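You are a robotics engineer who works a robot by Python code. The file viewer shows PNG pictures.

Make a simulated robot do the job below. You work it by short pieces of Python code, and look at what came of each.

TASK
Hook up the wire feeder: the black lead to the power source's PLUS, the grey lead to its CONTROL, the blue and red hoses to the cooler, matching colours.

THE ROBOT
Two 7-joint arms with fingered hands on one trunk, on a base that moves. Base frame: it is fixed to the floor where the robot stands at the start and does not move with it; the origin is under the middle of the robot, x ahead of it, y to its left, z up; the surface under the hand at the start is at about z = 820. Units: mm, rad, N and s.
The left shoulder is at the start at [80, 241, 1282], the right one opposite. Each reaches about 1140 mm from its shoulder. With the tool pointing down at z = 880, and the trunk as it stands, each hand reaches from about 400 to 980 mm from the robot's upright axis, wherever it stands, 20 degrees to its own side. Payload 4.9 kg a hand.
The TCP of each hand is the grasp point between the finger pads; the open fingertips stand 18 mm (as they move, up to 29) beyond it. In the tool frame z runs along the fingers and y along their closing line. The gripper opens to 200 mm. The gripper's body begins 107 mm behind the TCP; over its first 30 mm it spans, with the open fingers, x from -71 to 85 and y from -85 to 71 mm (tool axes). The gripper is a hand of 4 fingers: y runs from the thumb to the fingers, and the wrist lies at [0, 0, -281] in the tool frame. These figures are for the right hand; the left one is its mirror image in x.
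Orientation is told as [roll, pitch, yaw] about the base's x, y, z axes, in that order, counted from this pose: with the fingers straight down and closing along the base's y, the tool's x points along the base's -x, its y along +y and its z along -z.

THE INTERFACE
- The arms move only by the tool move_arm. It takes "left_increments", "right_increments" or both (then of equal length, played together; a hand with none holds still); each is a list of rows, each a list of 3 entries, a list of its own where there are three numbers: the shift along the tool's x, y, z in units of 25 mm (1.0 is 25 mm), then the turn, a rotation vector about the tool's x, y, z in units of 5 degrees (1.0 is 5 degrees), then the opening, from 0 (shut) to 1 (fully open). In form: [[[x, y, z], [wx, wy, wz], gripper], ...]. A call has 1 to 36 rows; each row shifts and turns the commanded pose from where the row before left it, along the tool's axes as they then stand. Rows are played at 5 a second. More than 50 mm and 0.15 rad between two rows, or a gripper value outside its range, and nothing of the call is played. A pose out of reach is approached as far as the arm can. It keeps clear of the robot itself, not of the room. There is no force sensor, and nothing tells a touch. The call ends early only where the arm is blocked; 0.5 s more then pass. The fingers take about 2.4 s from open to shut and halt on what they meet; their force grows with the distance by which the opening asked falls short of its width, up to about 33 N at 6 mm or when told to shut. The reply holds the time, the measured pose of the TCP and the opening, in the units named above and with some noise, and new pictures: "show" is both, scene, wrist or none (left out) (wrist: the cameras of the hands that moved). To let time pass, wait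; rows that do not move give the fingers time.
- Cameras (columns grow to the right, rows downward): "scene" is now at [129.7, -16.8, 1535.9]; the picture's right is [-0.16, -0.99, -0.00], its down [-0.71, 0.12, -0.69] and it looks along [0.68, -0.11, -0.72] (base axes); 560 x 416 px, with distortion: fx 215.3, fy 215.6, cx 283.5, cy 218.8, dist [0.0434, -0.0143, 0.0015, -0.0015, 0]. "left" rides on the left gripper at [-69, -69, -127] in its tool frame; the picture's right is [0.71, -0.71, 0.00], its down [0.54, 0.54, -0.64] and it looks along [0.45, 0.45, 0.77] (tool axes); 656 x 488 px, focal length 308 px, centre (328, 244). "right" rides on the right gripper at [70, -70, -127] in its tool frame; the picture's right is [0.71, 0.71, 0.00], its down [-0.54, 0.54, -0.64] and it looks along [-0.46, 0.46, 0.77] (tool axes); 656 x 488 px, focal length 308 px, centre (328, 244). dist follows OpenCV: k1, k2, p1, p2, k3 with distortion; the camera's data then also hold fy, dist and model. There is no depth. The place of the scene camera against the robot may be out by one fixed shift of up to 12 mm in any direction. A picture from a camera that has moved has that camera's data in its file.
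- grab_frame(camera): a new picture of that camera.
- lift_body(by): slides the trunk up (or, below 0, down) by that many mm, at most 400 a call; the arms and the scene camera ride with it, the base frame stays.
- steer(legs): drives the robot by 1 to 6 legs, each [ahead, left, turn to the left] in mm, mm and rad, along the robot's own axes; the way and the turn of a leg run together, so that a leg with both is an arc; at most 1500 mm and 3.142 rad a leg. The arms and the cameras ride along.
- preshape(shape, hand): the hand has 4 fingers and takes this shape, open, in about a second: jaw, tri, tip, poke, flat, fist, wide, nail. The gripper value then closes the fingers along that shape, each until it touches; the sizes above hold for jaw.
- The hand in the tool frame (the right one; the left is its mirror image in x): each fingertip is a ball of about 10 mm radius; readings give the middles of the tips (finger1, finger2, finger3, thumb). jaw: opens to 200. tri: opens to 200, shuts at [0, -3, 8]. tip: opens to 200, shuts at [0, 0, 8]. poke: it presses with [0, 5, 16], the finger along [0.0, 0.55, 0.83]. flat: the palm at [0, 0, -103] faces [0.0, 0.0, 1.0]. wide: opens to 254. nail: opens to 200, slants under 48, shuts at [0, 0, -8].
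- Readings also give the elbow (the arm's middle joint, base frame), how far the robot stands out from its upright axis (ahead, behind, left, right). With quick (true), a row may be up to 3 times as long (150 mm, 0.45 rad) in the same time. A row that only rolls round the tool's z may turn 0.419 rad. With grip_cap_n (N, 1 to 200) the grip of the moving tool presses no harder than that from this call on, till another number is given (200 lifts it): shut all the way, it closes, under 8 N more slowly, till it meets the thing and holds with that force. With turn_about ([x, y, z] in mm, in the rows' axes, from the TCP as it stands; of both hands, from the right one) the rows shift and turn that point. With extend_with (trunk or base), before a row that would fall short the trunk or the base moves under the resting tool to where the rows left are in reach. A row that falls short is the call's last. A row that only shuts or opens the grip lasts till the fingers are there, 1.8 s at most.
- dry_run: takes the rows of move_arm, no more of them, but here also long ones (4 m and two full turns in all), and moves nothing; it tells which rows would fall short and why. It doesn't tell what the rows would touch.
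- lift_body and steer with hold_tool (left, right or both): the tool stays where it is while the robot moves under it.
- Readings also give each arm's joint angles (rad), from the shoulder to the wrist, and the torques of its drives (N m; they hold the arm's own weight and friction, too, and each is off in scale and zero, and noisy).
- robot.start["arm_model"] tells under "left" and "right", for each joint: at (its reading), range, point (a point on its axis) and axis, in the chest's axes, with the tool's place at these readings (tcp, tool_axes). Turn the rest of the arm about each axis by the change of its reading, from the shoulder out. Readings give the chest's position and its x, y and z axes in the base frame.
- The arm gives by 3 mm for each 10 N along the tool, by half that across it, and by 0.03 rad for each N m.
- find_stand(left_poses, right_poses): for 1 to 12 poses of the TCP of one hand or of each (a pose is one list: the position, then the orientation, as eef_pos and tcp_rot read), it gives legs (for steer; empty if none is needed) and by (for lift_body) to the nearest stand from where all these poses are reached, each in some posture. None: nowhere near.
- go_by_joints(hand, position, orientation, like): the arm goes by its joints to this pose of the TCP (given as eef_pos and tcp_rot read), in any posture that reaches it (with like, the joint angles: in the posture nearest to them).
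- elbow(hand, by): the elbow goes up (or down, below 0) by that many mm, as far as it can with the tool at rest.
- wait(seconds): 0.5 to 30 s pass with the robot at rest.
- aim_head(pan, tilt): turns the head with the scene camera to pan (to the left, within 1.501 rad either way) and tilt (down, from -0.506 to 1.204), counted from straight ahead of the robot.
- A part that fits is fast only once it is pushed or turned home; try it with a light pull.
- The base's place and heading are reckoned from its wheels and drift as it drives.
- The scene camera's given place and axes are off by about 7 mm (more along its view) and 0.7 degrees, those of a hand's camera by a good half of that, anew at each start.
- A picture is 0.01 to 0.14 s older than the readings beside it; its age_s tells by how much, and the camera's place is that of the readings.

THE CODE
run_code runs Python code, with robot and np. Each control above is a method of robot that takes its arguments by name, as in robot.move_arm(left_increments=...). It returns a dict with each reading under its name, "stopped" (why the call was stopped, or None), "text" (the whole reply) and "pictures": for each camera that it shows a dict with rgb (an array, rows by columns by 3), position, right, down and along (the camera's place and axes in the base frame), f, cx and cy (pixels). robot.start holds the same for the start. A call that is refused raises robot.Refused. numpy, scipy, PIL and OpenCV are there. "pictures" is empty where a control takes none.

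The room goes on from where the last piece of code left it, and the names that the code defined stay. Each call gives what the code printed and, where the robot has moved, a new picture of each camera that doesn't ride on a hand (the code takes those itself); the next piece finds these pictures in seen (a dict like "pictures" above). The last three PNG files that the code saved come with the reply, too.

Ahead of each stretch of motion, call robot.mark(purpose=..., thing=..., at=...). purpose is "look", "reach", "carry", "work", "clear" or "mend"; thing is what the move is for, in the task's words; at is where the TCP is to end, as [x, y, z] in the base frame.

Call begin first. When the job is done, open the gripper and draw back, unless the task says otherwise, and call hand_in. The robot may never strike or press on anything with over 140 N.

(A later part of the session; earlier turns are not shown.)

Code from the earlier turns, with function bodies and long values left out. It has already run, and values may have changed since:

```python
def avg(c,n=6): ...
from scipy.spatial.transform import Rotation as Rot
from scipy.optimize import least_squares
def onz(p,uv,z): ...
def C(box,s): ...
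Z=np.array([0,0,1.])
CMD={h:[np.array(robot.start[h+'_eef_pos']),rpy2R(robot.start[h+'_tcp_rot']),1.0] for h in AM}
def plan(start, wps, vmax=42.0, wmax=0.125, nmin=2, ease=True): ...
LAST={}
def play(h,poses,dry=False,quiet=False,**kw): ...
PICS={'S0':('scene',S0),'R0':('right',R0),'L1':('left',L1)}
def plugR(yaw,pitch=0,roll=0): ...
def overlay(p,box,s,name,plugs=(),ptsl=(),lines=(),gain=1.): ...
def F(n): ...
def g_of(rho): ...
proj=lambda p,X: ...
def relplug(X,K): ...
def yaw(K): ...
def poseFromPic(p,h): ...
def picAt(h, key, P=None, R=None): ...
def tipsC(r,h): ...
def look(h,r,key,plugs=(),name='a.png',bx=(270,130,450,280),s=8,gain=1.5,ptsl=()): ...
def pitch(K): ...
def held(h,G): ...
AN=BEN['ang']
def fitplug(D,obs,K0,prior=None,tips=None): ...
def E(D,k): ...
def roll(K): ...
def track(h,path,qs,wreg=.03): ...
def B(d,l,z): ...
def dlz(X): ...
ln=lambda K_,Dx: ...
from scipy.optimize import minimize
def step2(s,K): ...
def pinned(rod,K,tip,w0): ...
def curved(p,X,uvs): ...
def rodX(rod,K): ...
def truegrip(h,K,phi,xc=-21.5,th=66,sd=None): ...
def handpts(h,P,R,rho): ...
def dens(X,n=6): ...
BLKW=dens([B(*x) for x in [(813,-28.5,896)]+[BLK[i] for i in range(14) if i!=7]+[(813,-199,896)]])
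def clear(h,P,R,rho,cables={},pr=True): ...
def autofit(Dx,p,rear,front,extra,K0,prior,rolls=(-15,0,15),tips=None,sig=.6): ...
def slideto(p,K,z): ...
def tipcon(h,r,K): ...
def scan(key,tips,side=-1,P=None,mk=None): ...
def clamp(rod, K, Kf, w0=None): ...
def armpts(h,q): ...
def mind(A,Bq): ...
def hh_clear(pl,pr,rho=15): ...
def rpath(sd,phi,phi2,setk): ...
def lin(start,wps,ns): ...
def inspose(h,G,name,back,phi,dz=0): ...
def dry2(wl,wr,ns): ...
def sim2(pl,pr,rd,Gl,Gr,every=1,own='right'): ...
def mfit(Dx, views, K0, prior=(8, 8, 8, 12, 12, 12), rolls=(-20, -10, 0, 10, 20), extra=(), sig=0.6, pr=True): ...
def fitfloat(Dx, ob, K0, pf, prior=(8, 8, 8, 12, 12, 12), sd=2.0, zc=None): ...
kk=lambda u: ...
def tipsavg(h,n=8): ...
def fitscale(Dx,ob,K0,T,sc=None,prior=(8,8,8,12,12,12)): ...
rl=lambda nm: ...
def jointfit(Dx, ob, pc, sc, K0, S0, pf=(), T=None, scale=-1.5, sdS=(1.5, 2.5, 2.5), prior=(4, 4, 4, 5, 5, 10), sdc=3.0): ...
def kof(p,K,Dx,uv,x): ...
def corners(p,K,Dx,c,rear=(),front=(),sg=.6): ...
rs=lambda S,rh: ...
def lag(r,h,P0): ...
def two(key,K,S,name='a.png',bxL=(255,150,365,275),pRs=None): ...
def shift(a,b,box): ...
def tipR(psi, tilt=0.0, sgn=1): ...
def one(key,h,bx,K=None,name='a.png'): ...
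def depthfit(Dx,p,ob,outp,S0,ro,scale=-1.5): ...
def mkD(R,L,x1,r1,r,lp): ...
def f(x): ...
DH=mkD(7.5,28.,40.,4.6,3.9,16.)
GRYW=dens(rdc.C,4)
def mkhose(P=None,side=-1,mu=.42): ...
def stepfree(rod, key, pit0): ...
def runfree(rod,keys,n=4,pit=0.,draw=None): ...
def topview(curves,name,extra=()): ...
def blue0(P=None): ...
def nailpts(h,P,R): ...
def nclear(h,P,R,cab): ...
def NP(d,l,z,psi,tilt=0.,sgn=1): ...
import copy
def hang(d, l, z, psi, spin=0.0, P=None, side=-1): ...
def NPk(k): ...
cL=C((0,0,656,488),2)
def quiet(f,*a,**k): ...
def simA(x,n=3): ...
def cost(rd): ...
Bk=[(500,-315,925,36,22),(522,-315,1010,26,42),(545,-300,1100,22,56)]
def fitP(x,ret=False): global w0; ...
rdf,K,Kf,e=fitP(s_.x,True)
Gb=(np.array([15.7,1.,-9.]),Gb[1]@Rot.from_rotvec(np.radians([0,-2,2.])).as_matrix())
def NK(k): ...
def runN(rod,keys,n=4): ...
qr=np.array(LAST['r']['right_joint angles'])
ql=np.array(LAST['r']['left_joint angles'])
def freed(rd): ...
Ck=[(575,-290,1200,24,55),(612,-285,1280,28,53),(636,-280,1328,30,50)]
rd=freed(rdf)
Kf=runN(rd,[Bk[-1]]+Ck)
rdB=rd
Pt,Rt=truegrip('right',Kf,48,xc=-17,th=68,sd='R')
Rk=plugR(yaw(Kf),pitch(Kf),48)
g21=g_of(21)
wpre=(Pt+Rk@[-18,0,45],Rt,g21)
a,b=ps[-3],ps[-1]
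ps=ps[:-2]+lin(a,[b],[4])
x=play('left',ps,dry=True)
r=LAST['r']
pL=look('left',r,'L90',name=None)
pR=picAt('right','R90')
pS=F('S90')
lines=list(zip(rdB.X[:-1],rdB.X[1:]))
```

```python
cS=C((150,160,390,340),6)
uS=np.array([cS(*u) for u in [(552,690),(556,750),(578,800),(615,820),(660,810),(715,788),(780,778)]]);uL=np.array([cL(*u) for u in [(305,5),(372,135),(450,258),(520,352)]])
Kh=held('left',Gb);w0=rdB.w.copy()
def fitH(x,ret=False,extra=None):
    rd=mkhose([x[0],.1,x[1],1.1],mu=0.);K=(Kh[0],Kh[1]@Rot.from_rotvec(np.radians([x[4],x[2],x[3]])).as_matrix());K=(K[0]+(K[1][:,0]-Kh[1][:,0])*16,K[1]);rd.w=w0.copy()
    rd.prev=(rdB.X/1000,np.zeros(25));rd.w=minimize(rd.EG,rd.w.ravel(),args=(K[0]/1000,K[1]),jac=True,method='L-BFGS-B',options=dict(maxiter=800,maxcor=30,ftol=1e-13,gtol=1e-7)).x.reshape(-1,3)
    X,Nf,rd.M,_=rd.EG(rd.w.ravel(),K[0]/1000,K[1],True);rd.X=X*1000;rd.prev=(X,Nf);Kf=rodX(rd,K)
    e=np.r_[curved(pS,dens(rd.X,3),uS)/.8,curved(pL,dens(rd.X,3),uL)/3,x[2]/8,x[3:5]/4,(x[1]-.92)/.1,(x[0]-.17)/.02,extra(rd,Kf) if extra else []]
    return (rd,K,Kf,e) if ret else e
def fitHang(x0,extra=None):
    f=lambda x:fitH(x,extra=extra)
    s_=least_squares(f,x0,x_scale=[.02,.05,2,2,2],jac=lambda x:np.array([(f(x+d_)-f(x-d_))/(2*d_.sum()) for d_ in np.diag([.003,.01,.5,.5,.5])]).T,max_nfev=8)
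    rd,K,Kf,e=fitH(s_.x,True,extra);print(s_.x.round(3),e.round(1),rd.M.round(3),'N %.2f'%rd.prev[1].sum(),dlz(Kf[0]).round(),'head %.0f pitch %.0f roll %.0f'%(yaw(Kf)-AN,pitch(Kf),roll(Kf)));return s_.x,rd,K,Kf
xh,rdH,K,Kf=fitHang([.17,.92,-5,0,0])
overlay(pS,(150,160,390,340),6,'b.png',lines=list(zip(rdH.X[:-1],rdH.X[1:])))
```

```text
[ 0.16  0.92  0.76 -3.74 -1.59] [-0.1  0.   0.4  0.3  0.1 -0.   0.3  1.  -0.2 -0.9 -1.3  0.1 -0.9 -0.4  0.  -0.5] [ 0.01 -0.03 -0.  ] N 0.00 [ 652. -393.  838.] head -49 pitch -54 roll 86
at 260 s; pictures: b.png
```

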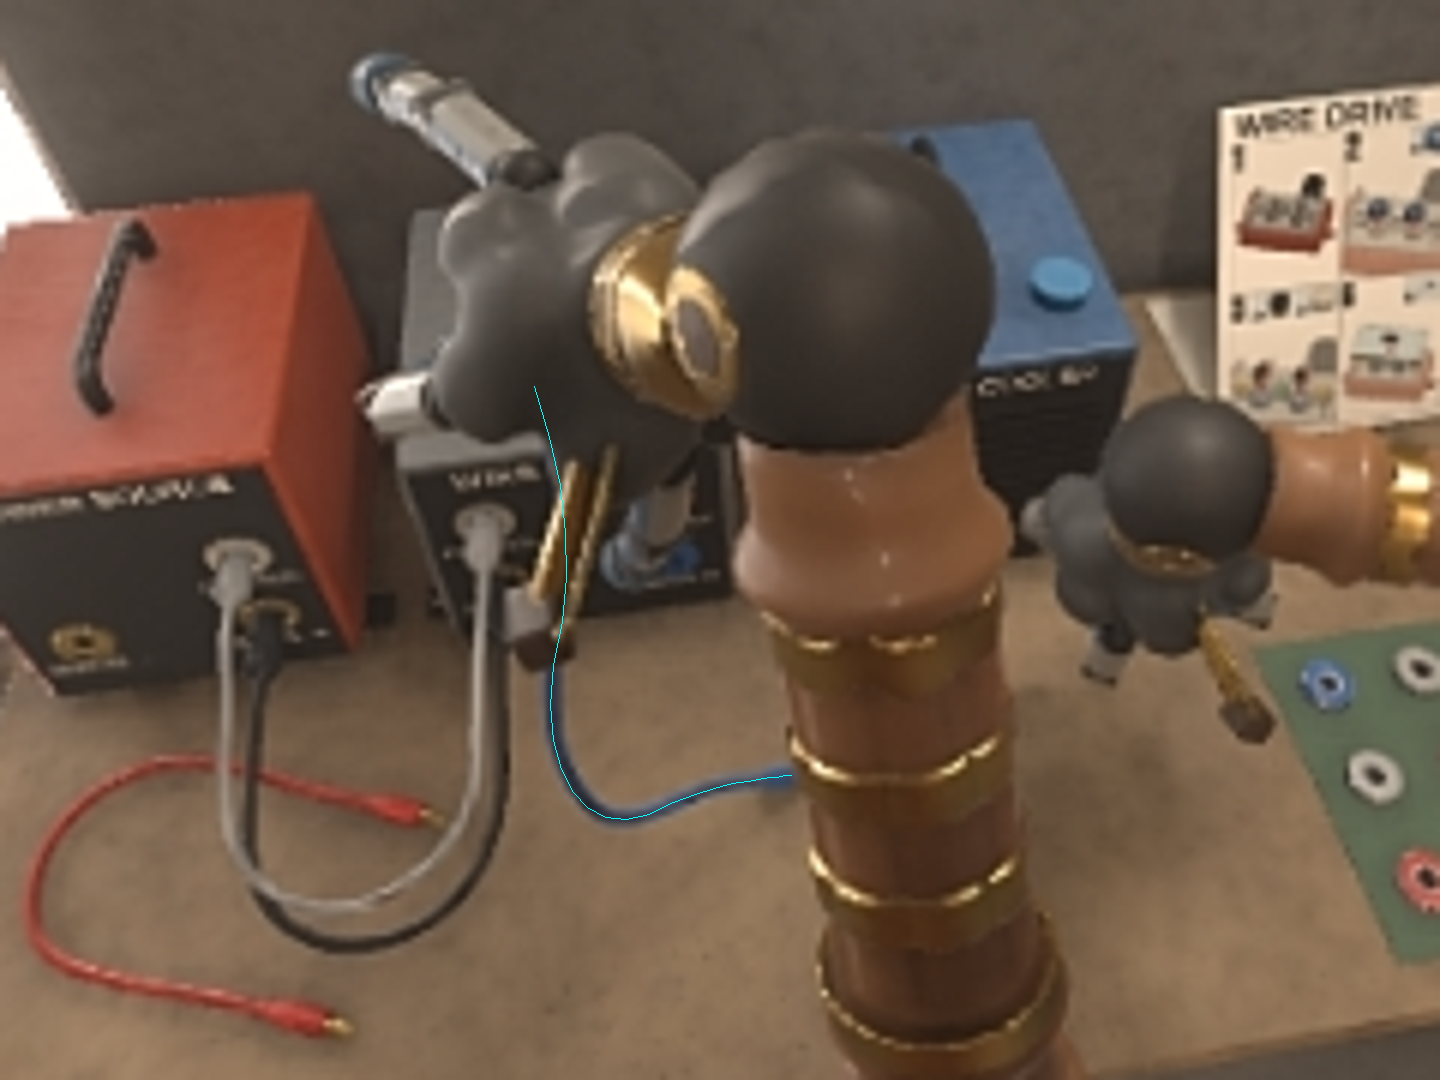

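```python
h='right';Kf0=(Kf[0]+B(4,-10,0)-B(0,0,0)+Z*4,Kf[1]);phi=45
Pt,Rt=truegrip(h,Kf0,phi,xc=-17,th=68,sd='R');Rk=plugR(yaw(Kf0),pitch(Kf0),phi)
wpre=(Pt+Rk@[-15,0,75]+Z*0,Rt,g_of(22));ps=plan(CMD[h],[wpre],vmax=36)
Xn,rn=nailpts('left',*CMD['left'][:2])
for a in ps[::2]+[ps[-1]]:
    Xh,rh=handpts(h,a[0],a[1],22);print(dlz(a[0]).round(),'hands %.0f'%(np.linalg.norm(Xh[:,None]-Xn[None],axis=2)-rh[:,None]-rn[None]).min(),end=' ');clear(h,a[0],a[1],22,{'hose':dens(rdH.X,3)})
x=play(h,ps,dry=True)
if 'every row' in x['text']:
    robot.mark(purpose='reach',thing='blue hose',at=[float(x) for x in Pt]);r=play(h,ps)
```

```text
[ 676. -627.  984.] hands 190 {'bench': 132.4, 'box': 99.1, 'hose': 226.2, 'black': 370.6}
[ 662. -574.  960.] hands 154 {'bench': 108.9, 'box': 115.2, 'hose': 169.6, 'black': 317.7}
[ 646. -517.  934.] hands 118 {'bench': 83.6, 'box': 132.8, 'hose': 111.1, 'black': 261.0}
[ 632. -466.  911.] hands 94 {'bench': 61.6, 'box': 148.4, 'hose': 62.0, 'black': 211.6}
[ 630. -456.  906.] hands 91 {'bench': 57.2, 'box': 151.5, 'hose': 52.4, 'black': 201.7}
8 ['every row is in reach']
right t 262.6 stopped None pos [ 713.6 -299.4  905.5] err [ 0.32  1.41 -0.7 ] rot err deg [-0.11 -0.08  0.15] w 42.9
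  q [0.993, 0.888, -2.072, 2.138, 0.316, -1.555, 0.503] elbow [553.0, -717.9, 1181.7] chest z 1479.4
  tips [[31.6, -0.5, 8.1], [0.0, 31.3, 8.3], [-31.0, -0.5, 8.2], [0.5, -30.4, 8.6]]
at 263 s; pictures: scene
```

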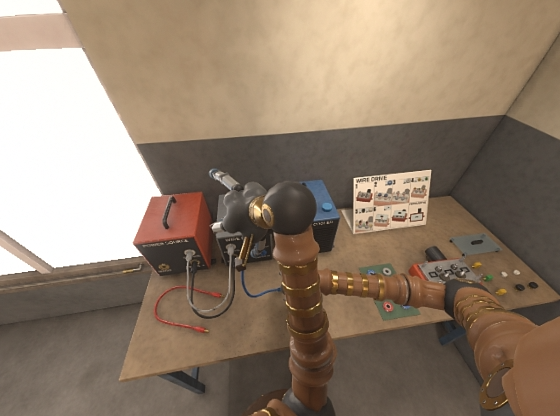

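```python
PICS['R91']=('right',avg('right',4));pR=picAt('right','R91');print(poseFromPic(PICS['R91'][1],'right')[0]-CMD['right'][0]);PICS['S91']=('scene',avg('scene',4))
overlay(pR,(0,0,656,488),2,'a.png',[(DH,*Kf0)],lines=list(zip(rdH.X[10:20],rdH.X[11:21])))
overlay(F('S91'),(150,160,390,340),6,'b.png',lines=list(zip(rdH.X[:-1],rdH.X[1:])))
```

```text
[ 0.96  1.41 -0.93]
at 263 s; pictures: a.png, b.png
```

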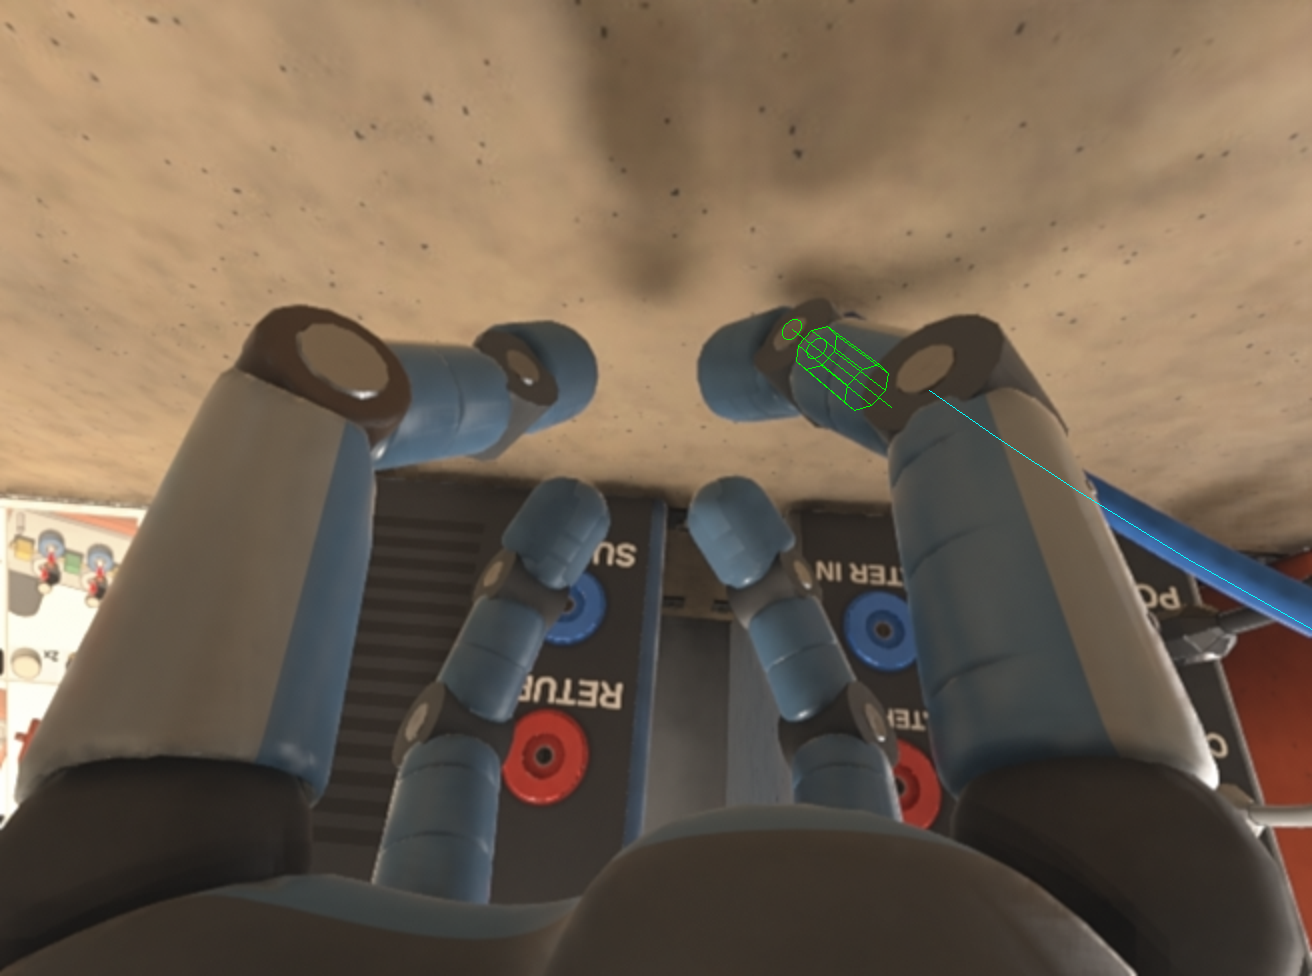

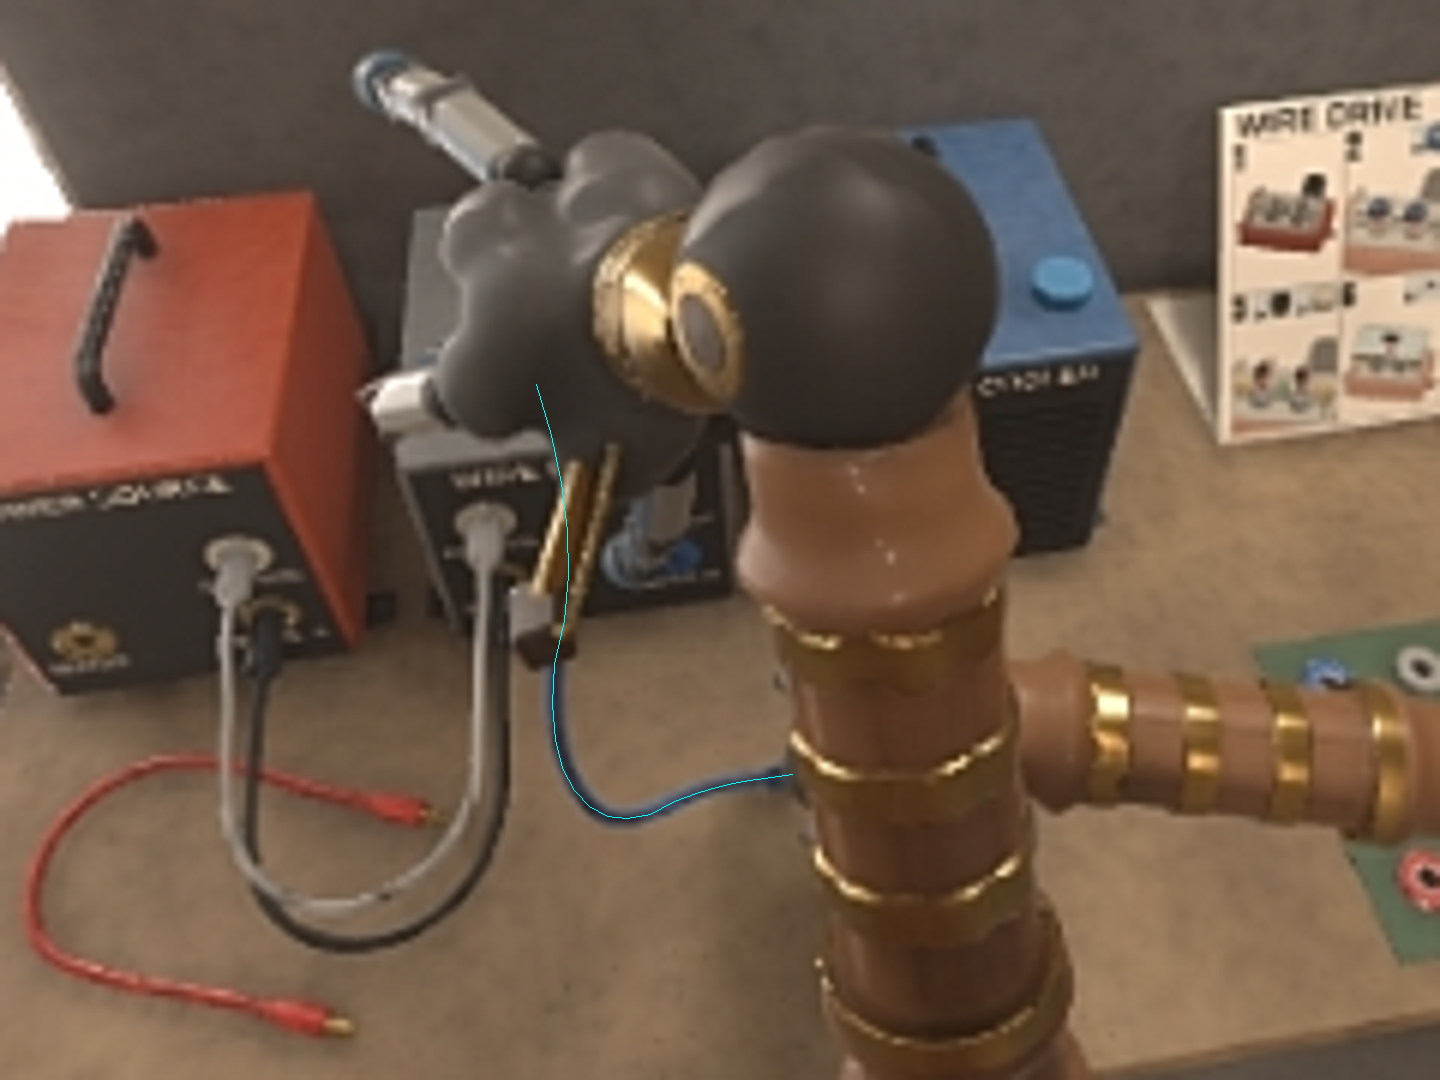

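```python
uR=np.array([cL(*u) for u in [(1105,497),(1200,553),(1305,612)]]);w0=rdH.w.copy()
xh,rdH,K,Kf=fitHang(xh,extra=lambda rd,Kf:curved(pR,dens(rd.X,3),uR)/1.5)
Kf0=(Kf[0]+B(0,-4,0)-B(0,0,0),Kf[1]);Pt,Rt=truegrip(h,Kf0,phi,xc=-17,th=68,sd='R');Rk=plugR(yaw(Kf0),pitch(Kf0),phi)
wpre=(Pt+Rk@[-30,0,36],Rt,g_of(22));ps=plan(CMD[h],[wpre],vmax=16);clear(h,*wpre[:2],22,{'hose':dens(rdH.X,3)})
r=play(h,ps)
```

```text
[ 0.16  0.93  1.39 -4.27 -0.18] [-0.  -0.   0.1 -0.1  0.  -0.2 -0.2  1.  -0.2 -0.9 -1.4  0.2 -1.1 -0.   0.1 -0.6 -0.6  0.3  0.6] [ 0.01 -0.03 -0.  ] N 0.00 [ 652. -388.  836.] head -47 pitch -56 roll 86
{'bench': 48.0, 'box': 153.4, 'hose': 14.8, 'black': 151.2}
right t 263.9 stopped None pos [ 699.  -252.1  896.9] err [ 0.78 -0.35  0.47] rot err deg [-0.35 -0.07 -0.22] w 42.9
  q [0.885, 0.824, -2.025, 2.089, 0.302, -1.59, 0.517] elbow [557.2, -677.2, 1162.2] chest z 1479.4
  tips [[31.6, -0.5, 8.1], [0.0, 31.3, 8.3], [-31.0, -0.5, 8.2], [0.5, -30.4, 8.6]]
at 264 s; pictures: scene
```

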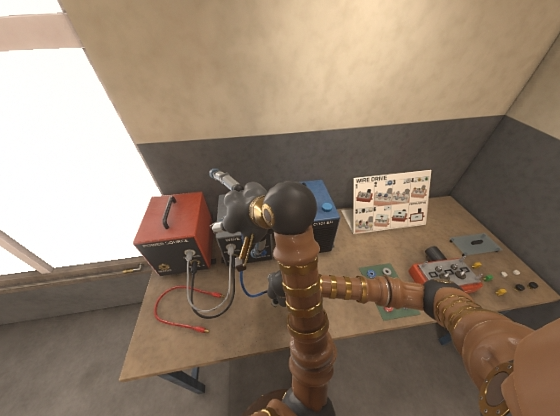

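```python
PICS['R92']=('right',avg('right',4));pR2=picAt('right','R92');print(poseFromPic(PICS['R92'][1],'right')[0]-CMD['right'][0])
overlay(pR2,(0,0,656,488),2,'a.png',[(DH,*Kf0)],lines=list(zip(rdH.X[10:20],rdH.X[11:21])))
u=proj(pR2,Kf0[0]-Kf0[1][:,0]*15).round().astype(int);bx=(u[0]-50,u[1]-45,u[0]+50,u[1]+45);print(bx);overlay(pR2,bx,11,'b.png',gain=1.3)
```

```text
[0.27 1.41 1.53]
(np.int64(307), np.int64(139), np.int64(407), np.int64(229))
at 266 s; pictures: a.png, b.png
```

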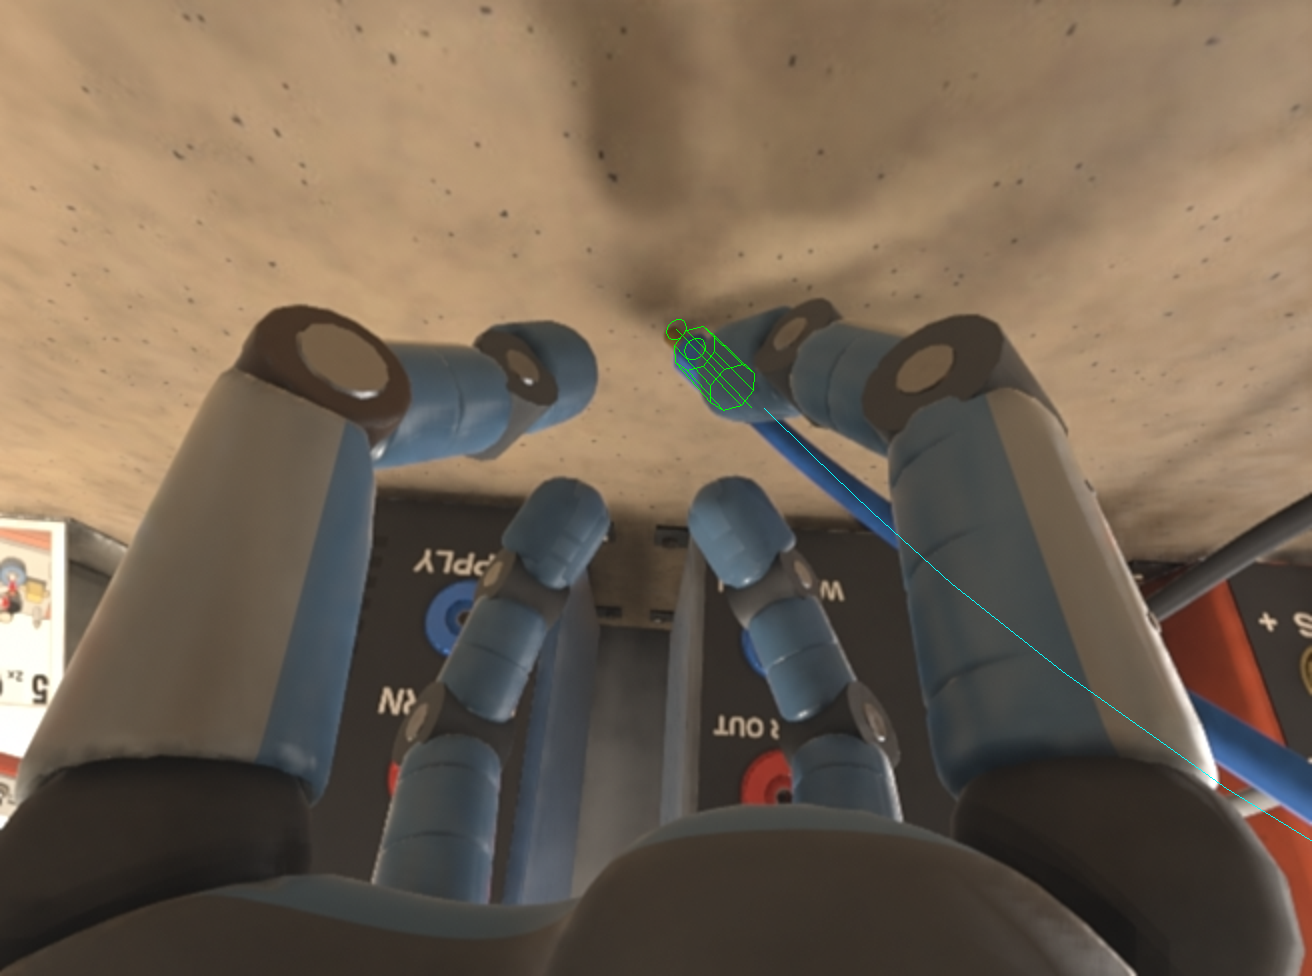

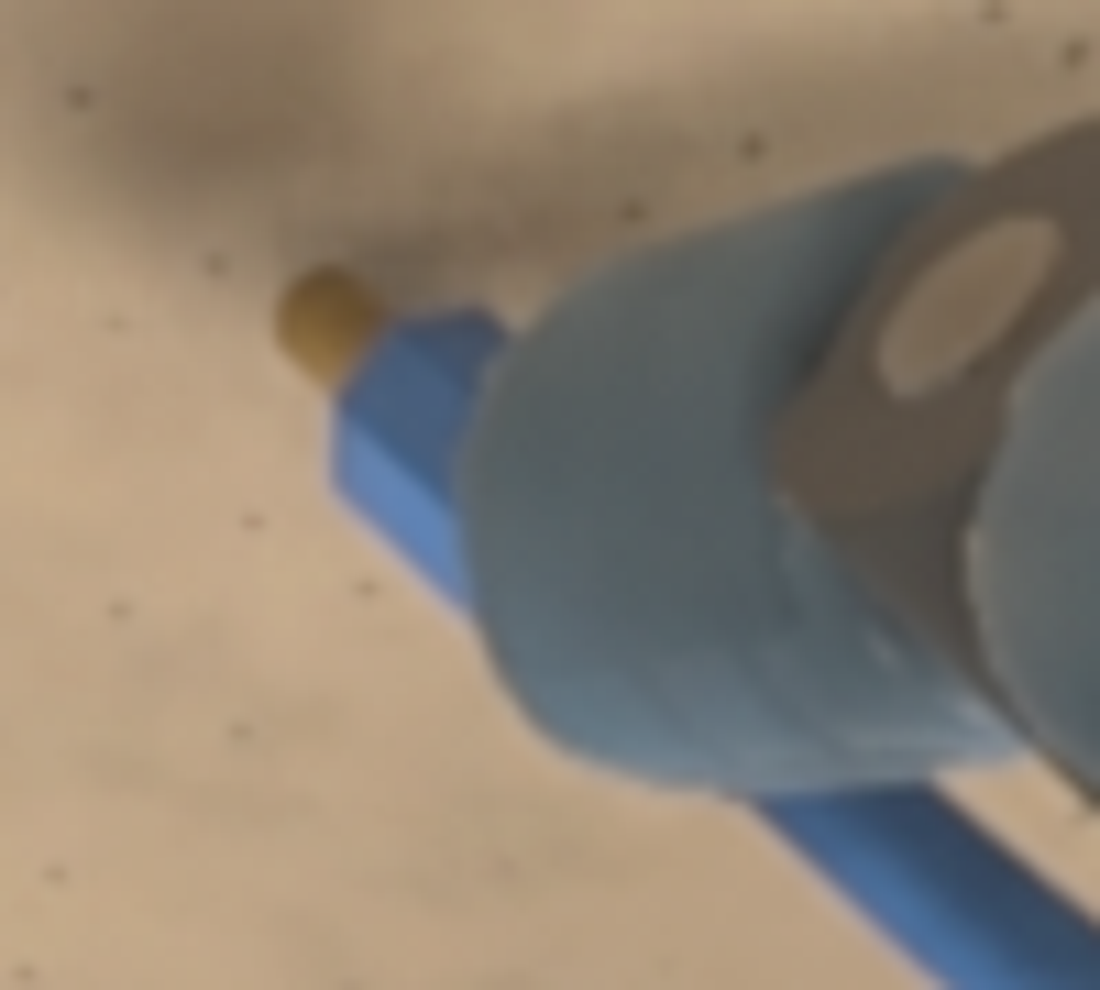

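```python
c=C(bx,11);tp=onz(pR2,c(335,328),825);print(dlz(tp))
uR2=np.array([c(850,790),c(1040,970),cL(885,525),cL(1215,735),cL(1305,790)]);w0=rdH.w.copy()
def fitQ(x,ret=False):
    rd=mkhose([x[0],.1,x[1],1.1]);K=(Kh[0],Kh[1]@Rot.from_rotvec(np.radians([x[4],x[2],x[3]])).as_matrix());K=(K[0]+(K[1][:,0]-Kh[1][:,0])*16,K[1])
    pinned(rd,K,tp+[x[5],x[6],0],w0);Kf=rodX(rd,K);Xd=dens(rd.X,3)
    e=np.r_[curved(pS,Xd,uS)/1.,curved(pL,Xd,uL)/4,curved(pR,Xd,uR)/2,curved(pR2,Xd,uR2)/1.5,(proj(pR2,Kf[0]+Kf[1][:,0]*15)-c(335,328))/.7,x[2]/8,x[3:5]/4,(x[1]-.92)/.1,(x[0]-.17)/.02]
    return (rd,K,Kf,e) if ret else e
s_=least_squares(fitQ,list(xh)+[0,0],x_scale=[.02,.05,2,2,2,3,3],jac=lambda x:np.array([(fitQ(x+d_)-fitQ(x-d_))/(2*d_.sum()) for d_ in np.diag([.003,.01,.5,.5,.5,.7,.7])]).T,max_nfev=10)
rdQ,K,KfQ,e=fitQ(s_.x,True);print(s_.x.round(3),e.round(1),'N %.3f'%rdQ.prev[1].sum(),rdQ.Fy.round(3),dlz(KfQ[0]).round(1),'head %.0f pitch %.0f roll %.0f'%(yaw(KfQ)-AN,pitch(KfQ),roll(KfQ)))
overlay(pR2,bx,11,'b.png',[(DH,*KfQ)],lines=list(zip(rdQ.X[14:20],rdQ.X[15:21])),gain=1.3)
```

```text
[ 659.68 -399.53  825.  ]
[  0.16   0.83 -10.69   5.43   3.18   1.23   1.68] [-1.1 -1.   0.3  1.7  2.   0.8  0.8 -0.1 -0.  -0.  -0.4 -1.1 -1.5 -2.  -1.  -2.  -3.2  3.4  3.4 -0.5  0.8 -1.3  1.4  0.8 -0.9 -0.3] N 0.098 [-0.04  0.03 -0.51] [ 656.8 -392.2  834.9] head -54 pitch -51 roll 84
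at 266 s; pictures: b.png
```

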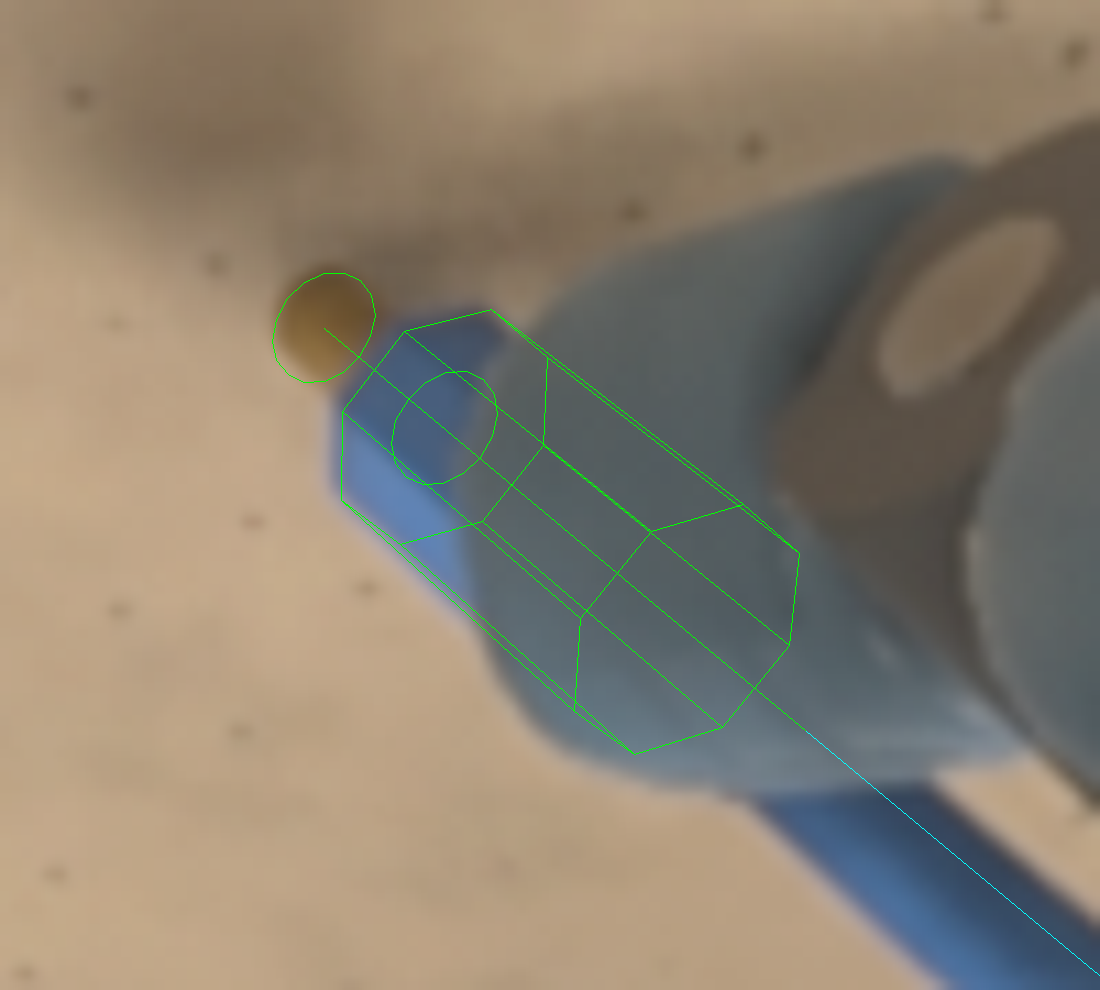

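```python
ob=corners(pR2,KfQ,DH,c,[],[(397,322),(338,402),(333,487),(485,306)],.7)
k_=kof(pR2,KfQ,DH,c(333,487),0);k2=kof(pR2,KfQ,DH,c(338,402),0);AX=(np.zeros(3),np.array([-60.,0,0]))
ob+=[(pR2,E(DH,k_),c(465,612),.4),(pR2,E(DH,k2),c(455,512),.4),(pR2,np.array([15.,0,0]),c(335,328),.6),(pR2,AX,c(850,790),.7),(pR2,AX,c(1040,970),2.)]
Kd=fitplug(DH,ob,KfQ,prior=[3,3,3,10,4,4]);print(dlz(Kd[0]),yaw(Kd)-AN,pitch(Kd))
Pt,Rt=truegrip(h,Kd,phi,xc=-17,th=68,sd='R');Rk=plugR(yaw(Kd),pitch(Kd),phi)
ps=plan(CMD[h],[(Pt+Rk@[-28,0,20],Rt,g_of(25)),(Pt+Rk@[-24,0,2],Rt,g_of(25))],vmax=10)
for a in ps: clear(h,a[0],a[1],25,{'hose':dens(rdQ.X,3)})
r=play(h,ps)
```

```text
fit d [ 1.36 -0.16 -0.44  0.63  1.6  -1.2 ] sd [2.1  0.23 1.73 1.97 1.67 0.45] res [ 0.4  0.  -0.3 -0.1  0.2  0.3  0.3 -0.4 -0.6  0.1 -0.1 -0.2  0.2  0.4] yaw,pitch -38.0 -52.6
[ 657.58 -392.46  833.76] -51.164337010857466 -52.6241446367152
{'bench': 44.2, 'box': 152.3, 'hose': 12.8, 'black': 146.1}
{'bench': 39.6, 'box': 149.1, 'hose': 10.9, 'black': 138.2}
{'bench': 34.3, 'box': 145.8, 'hose': 10.8, 'black': 129.3}
{'bench': 29.1, 'box': 143.2, 'hose': 12.4, 'black': 120.7}
{'bench': 25.0, 'box': 141.4, 'hose': 14.1, 'black': 114.4}
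{'bench': 23.0, 'box': 140.5, 'hose': 11.7, 'black': 111.5}
right t 268.1 stopped None pos [ 702.9 -218.7  874.1] err [-0.02 -0.07 -0.28] rot err deg [-0.07  0.04 -0.07] w 49.8
  q [0.764, 0.75, -1.972, 1.977, 0.222, -1.63, 0.576] elbow [558.9, -630.6, 1139.9] chest z 1478.7
  tips [[34.8, -0.4, 8.0], [-0.4, 34.1, 7.4], [-34.9, 0.4, 8.3], [-0.4, -34.8, 7.9]]
at 268 s; pictures: scene
```

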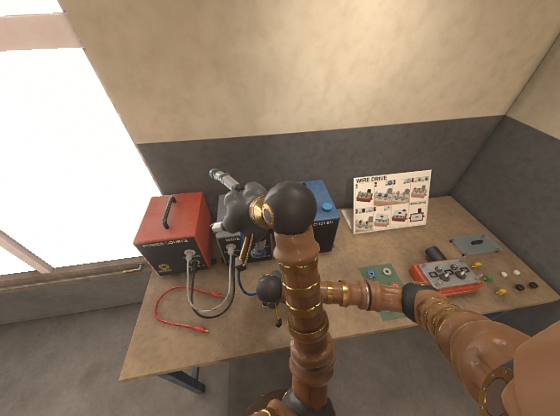

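```python
bx=(275,140,385,260);pR3=look(h,r,'R93',[(DH,*Kd)],bx=bx,s=9,name='a.png');overlay(pR3,bx,9,'b.png',gain=1.3)
```

```text
cam-derived err [ 0.43 -1.18  0.65]
at 268 s; pictures: a.png, b.png
```

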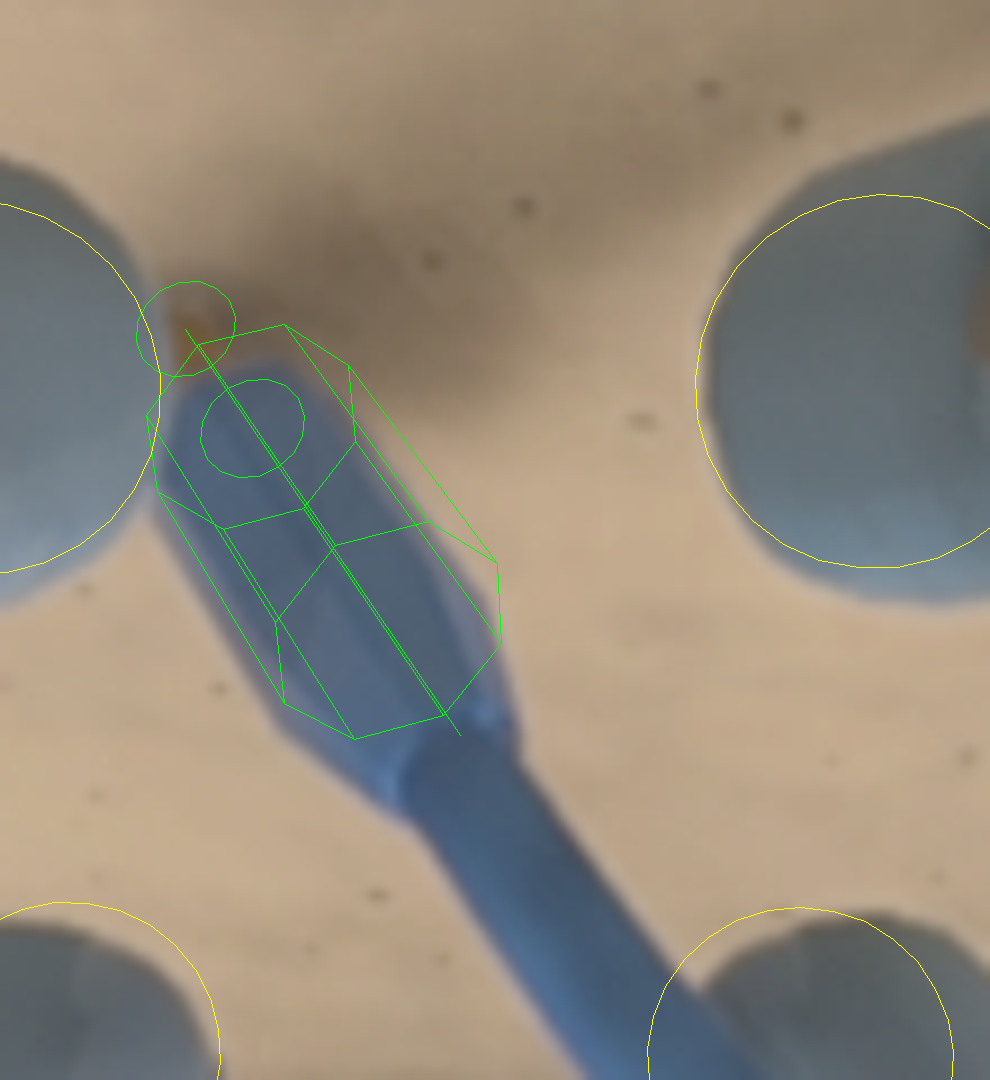

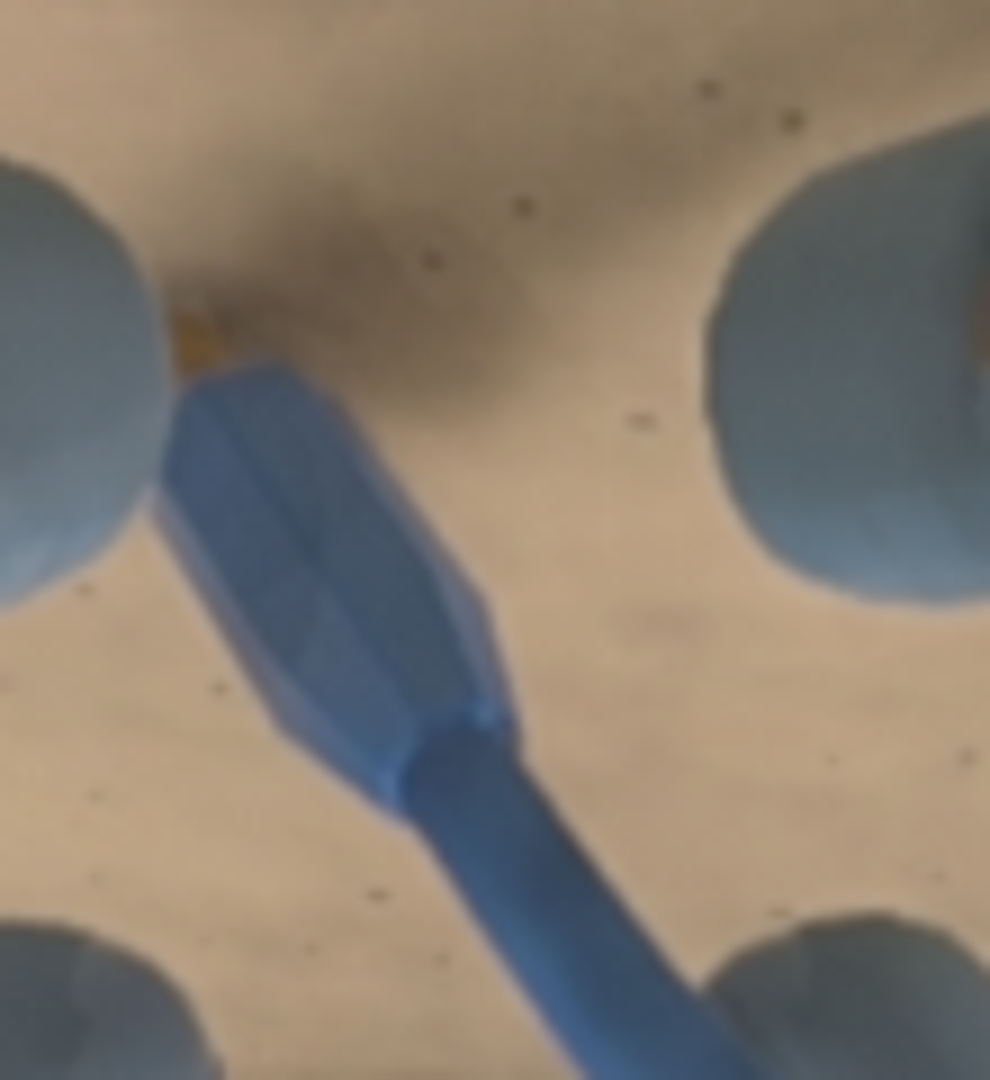

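```python
c3=C(bx,9);K1=(Kd[0]+pR3['down']*2-pR3['right']*.5,Kd[1])
ob3=corners(pR3,K1,DH,c3,[(280,735),(487,600),(328,578)],[(270,358),(187,390),(343,403)],.7)
kl=kof(pR3,K1,DH,c3(280,735),-28);kr=kof(pR3,K1,DH,c3(487,600),-28)
ob3+=[(pR3,E(DH,kl),c3(160,528),.4),(pR3,E(DH,kl),c3(255,692),.4),(pR3,E(DH,kr),c3(365,435),.4),(pR3,E(DH,kr),c3(460,562),.4),(pR3,np.array([-40.,0,0]),c3(460,770),.8),(pR3,AX,c3(555,915),1.)]
Kd2=fitfloat(DH,ob+ob3,K1,[pR2],sd=1.2,zc=(821,2.))
overlay(pR3,bx,9,'a.png',[(DH,*Kd2)],lines=ln(Kd2,DH),gain=1.3);print(relplug(tipsC(r,h),Kd2).round(1))
```

```text
x [ 2.1  0.8 -1.6 -0.6 -0.3  0.2  1.7 -0.4  2. ] sd [1.4 0.4 0.9 1.2 0.7 0.3 0.9 0.5 0.8] res [ 0.2  0.3 -0.3  0.1  0.3  0.5 -0.  -0.2 -0.4 -0.1 -0.3  0.   0.4  0.5  0.2  0.3  0.3 -0.4  0.1  0.8  1.   0.3  0.9 -1.4 -0.4 -0.6 -1.2 -0.3  0.5  0.5 -0.9 -0.1 -0.3]
  at [ 660.9 -393.2  834.4] head -51.6 pitch -52.4 roll 85.7
[[-51.3 -34.7   3. ]
 [-51.7   2.9 -28.8]
 [-32.5  32.4   4.2]
 [-32.7  -4.4  37. ]]
at 268 s; pictures: a.png
```

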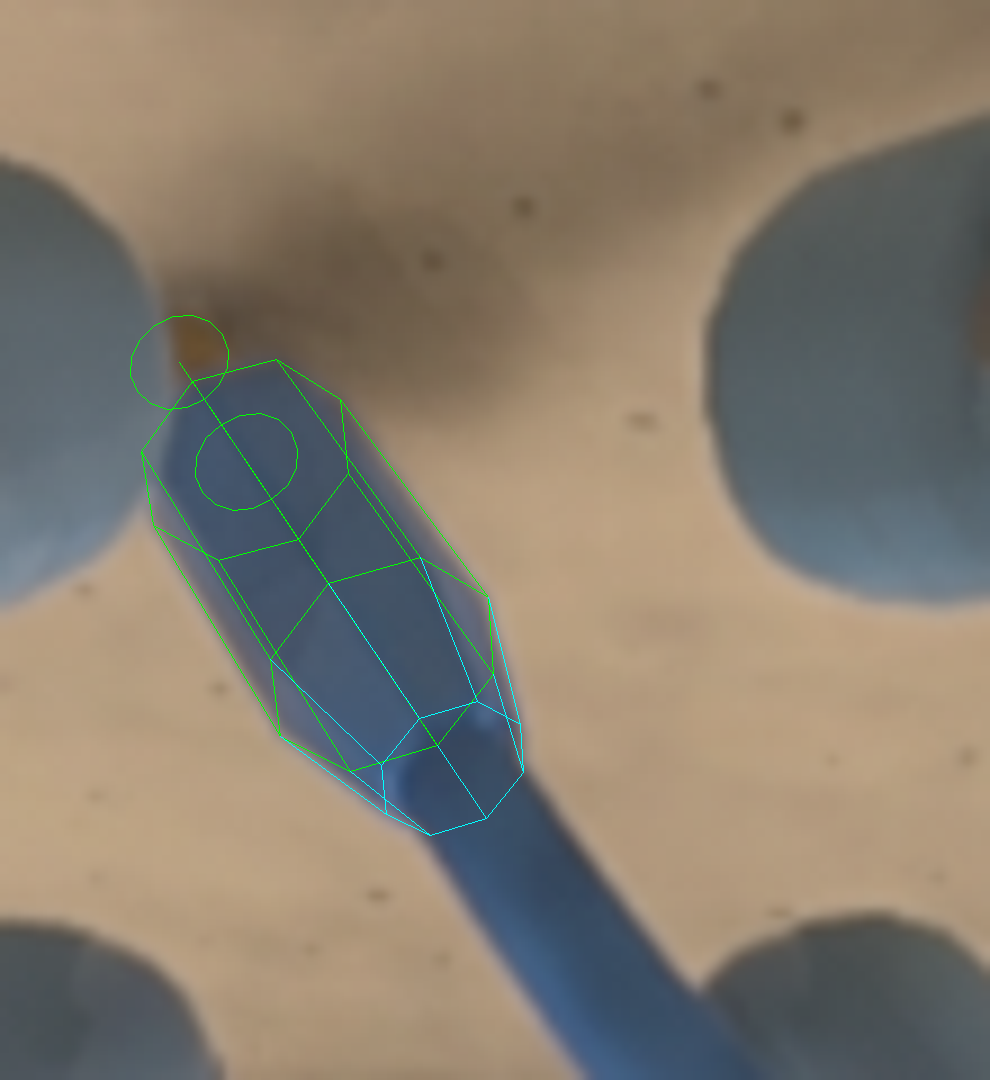

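```python
phi=42;Kd3=slideto(pR3,Kd2,835.);Pt,Rt=truegrip(h,Kd3,phi,xc=-20,th=69,sd='R');Rk=plugR(yaw(Kd3),pitch(Kd3),phi)
ps=plan(CMD[h],[(Pt+Rk@[-10,0,.5],Rt,g_of(21)),(Pt,Rt,g_of(19))],vmax=7)+[(Pt,Rt,g_of(19))];clear(h,Pt,Rt,21,{'hose':dens(rdQ.X[:20],3)})
r=play(h,ps)
```

```text
{'bench': 8.4, 'box': 131.7, 'hose': 6.3, 'black': 113.5}
right t 269.8 stopped None pos [ 715.7 -223.7  858.6] err [0.17 0.62 0.54] rot err deg [ 0.2  -0.3  -0.07] w 34.2
  q [0.738, 0.77, -1.967, 1.92, 0.246, -1.602, 0.545] elbow [570.7, -624.5, 1149.6] chest z 1478.8
  tips [[24.9, 0.1, 6.8], [0.4, 25.1, 6.5], [-25.0, 0.2, 5.8], [0.1, -25.9, 7.4]]
at 270 s; pictures: scene
```

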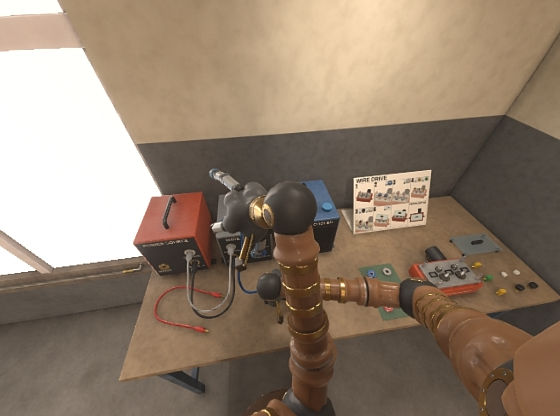

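```python
bx=(280,170,380,280);pR4=look(h,r,'R94',[(DH,*Kd3)],bx=bx,s=9,name='a.png')
```

```text
cam-derived err [0.05 1.04 1.15]
at 270 s; pictures: a.png
```

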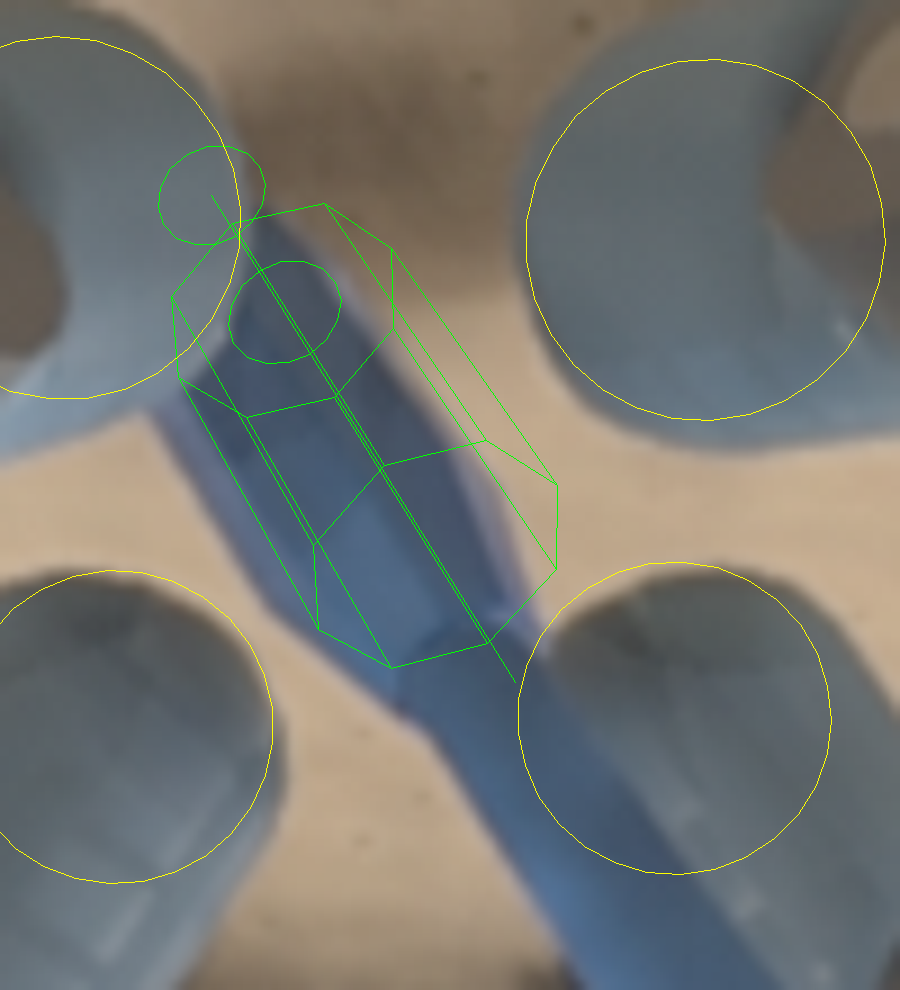

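```python
c4=C(bx,9);K1=(Kd3[0]-pR4['right']*3.-pR4['down']*.6,Kd3[1])
ob4=corners(pR4,K1,DH,c4,[(268,615),(500,478),(330,455)],[(268,200),(335,240)],.8)
kl=kof(pR4,K1,DH,c4(268,615),-28);kr=kof(pR4,K1,DH,c4(500,478),-28)
ob4+=[(pR4,E(DH,kl),c4(145,420),.4),(pR4,E(DH,kl),c4(245,580),.4),(pR4,E(DH,kr),c4(365,285),.4),(pR4,E(DH,kr),c4(470,432),.4),(pR4,np.array([-40.,0,0]),c4(470,672),1.),(pR4,AX,c4(570,830),1.)]
Kd4=fitfloat(DH,ob+ob3+ob4,K1,[pR2,pR3],sd=1.5,zc=(820,1.5))
overlay(pR4,bx,9,'a.png',[(DH,*Kd4)],lines=ln(Kd4,DH),gain=1.3);print(relplug(tipsC(r,h),Kd4).round(1))
p5=avg('right',2);print(shift(pR4,p5,(305,205,335,245)))
```

```text
x [ 0.6  0.6 -0.1  0.6 -0.7  0.3  2.3 -3.6  1.9 -0.5 -3.3  0.7] sd [1.  0.3 0.7 1.  0.6 0.3 1.1 0.4 0.9 1.1 0.2 0.7] res [ 0.1  0.4 -0.4  0.2  0.   0.6 -0.1 -0.1 -0.4  0.1 -1.   0.1  0.9  0.8  0.4  0.1  0.4 -0.5  0.6  0.8  0.6  0.4  0.6 -1.4 -1.  -0.5 -1.8  0.  -0.2  0.5 -0.5 -0.3  0.4
 -0.5  0.8  0.3 -0.1 -0.1  0.2  0.5 -0.4  0.3  0.3  2.1 -0.8  0.5  0.  -1.1  0.  -1.1]
  at [ 660.3 -396.6  834.7] head -52.7 pitch -52.0 roll 85.4
[[-29.7 -25.7  -1. ]
 [-30.2  -0.8 -25.6]
 [-17.7  22.7  -2.1]
 [-15.8  -3.1  23.2]]
[-0.  0.]
at 270 s; pictures: a.png
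```

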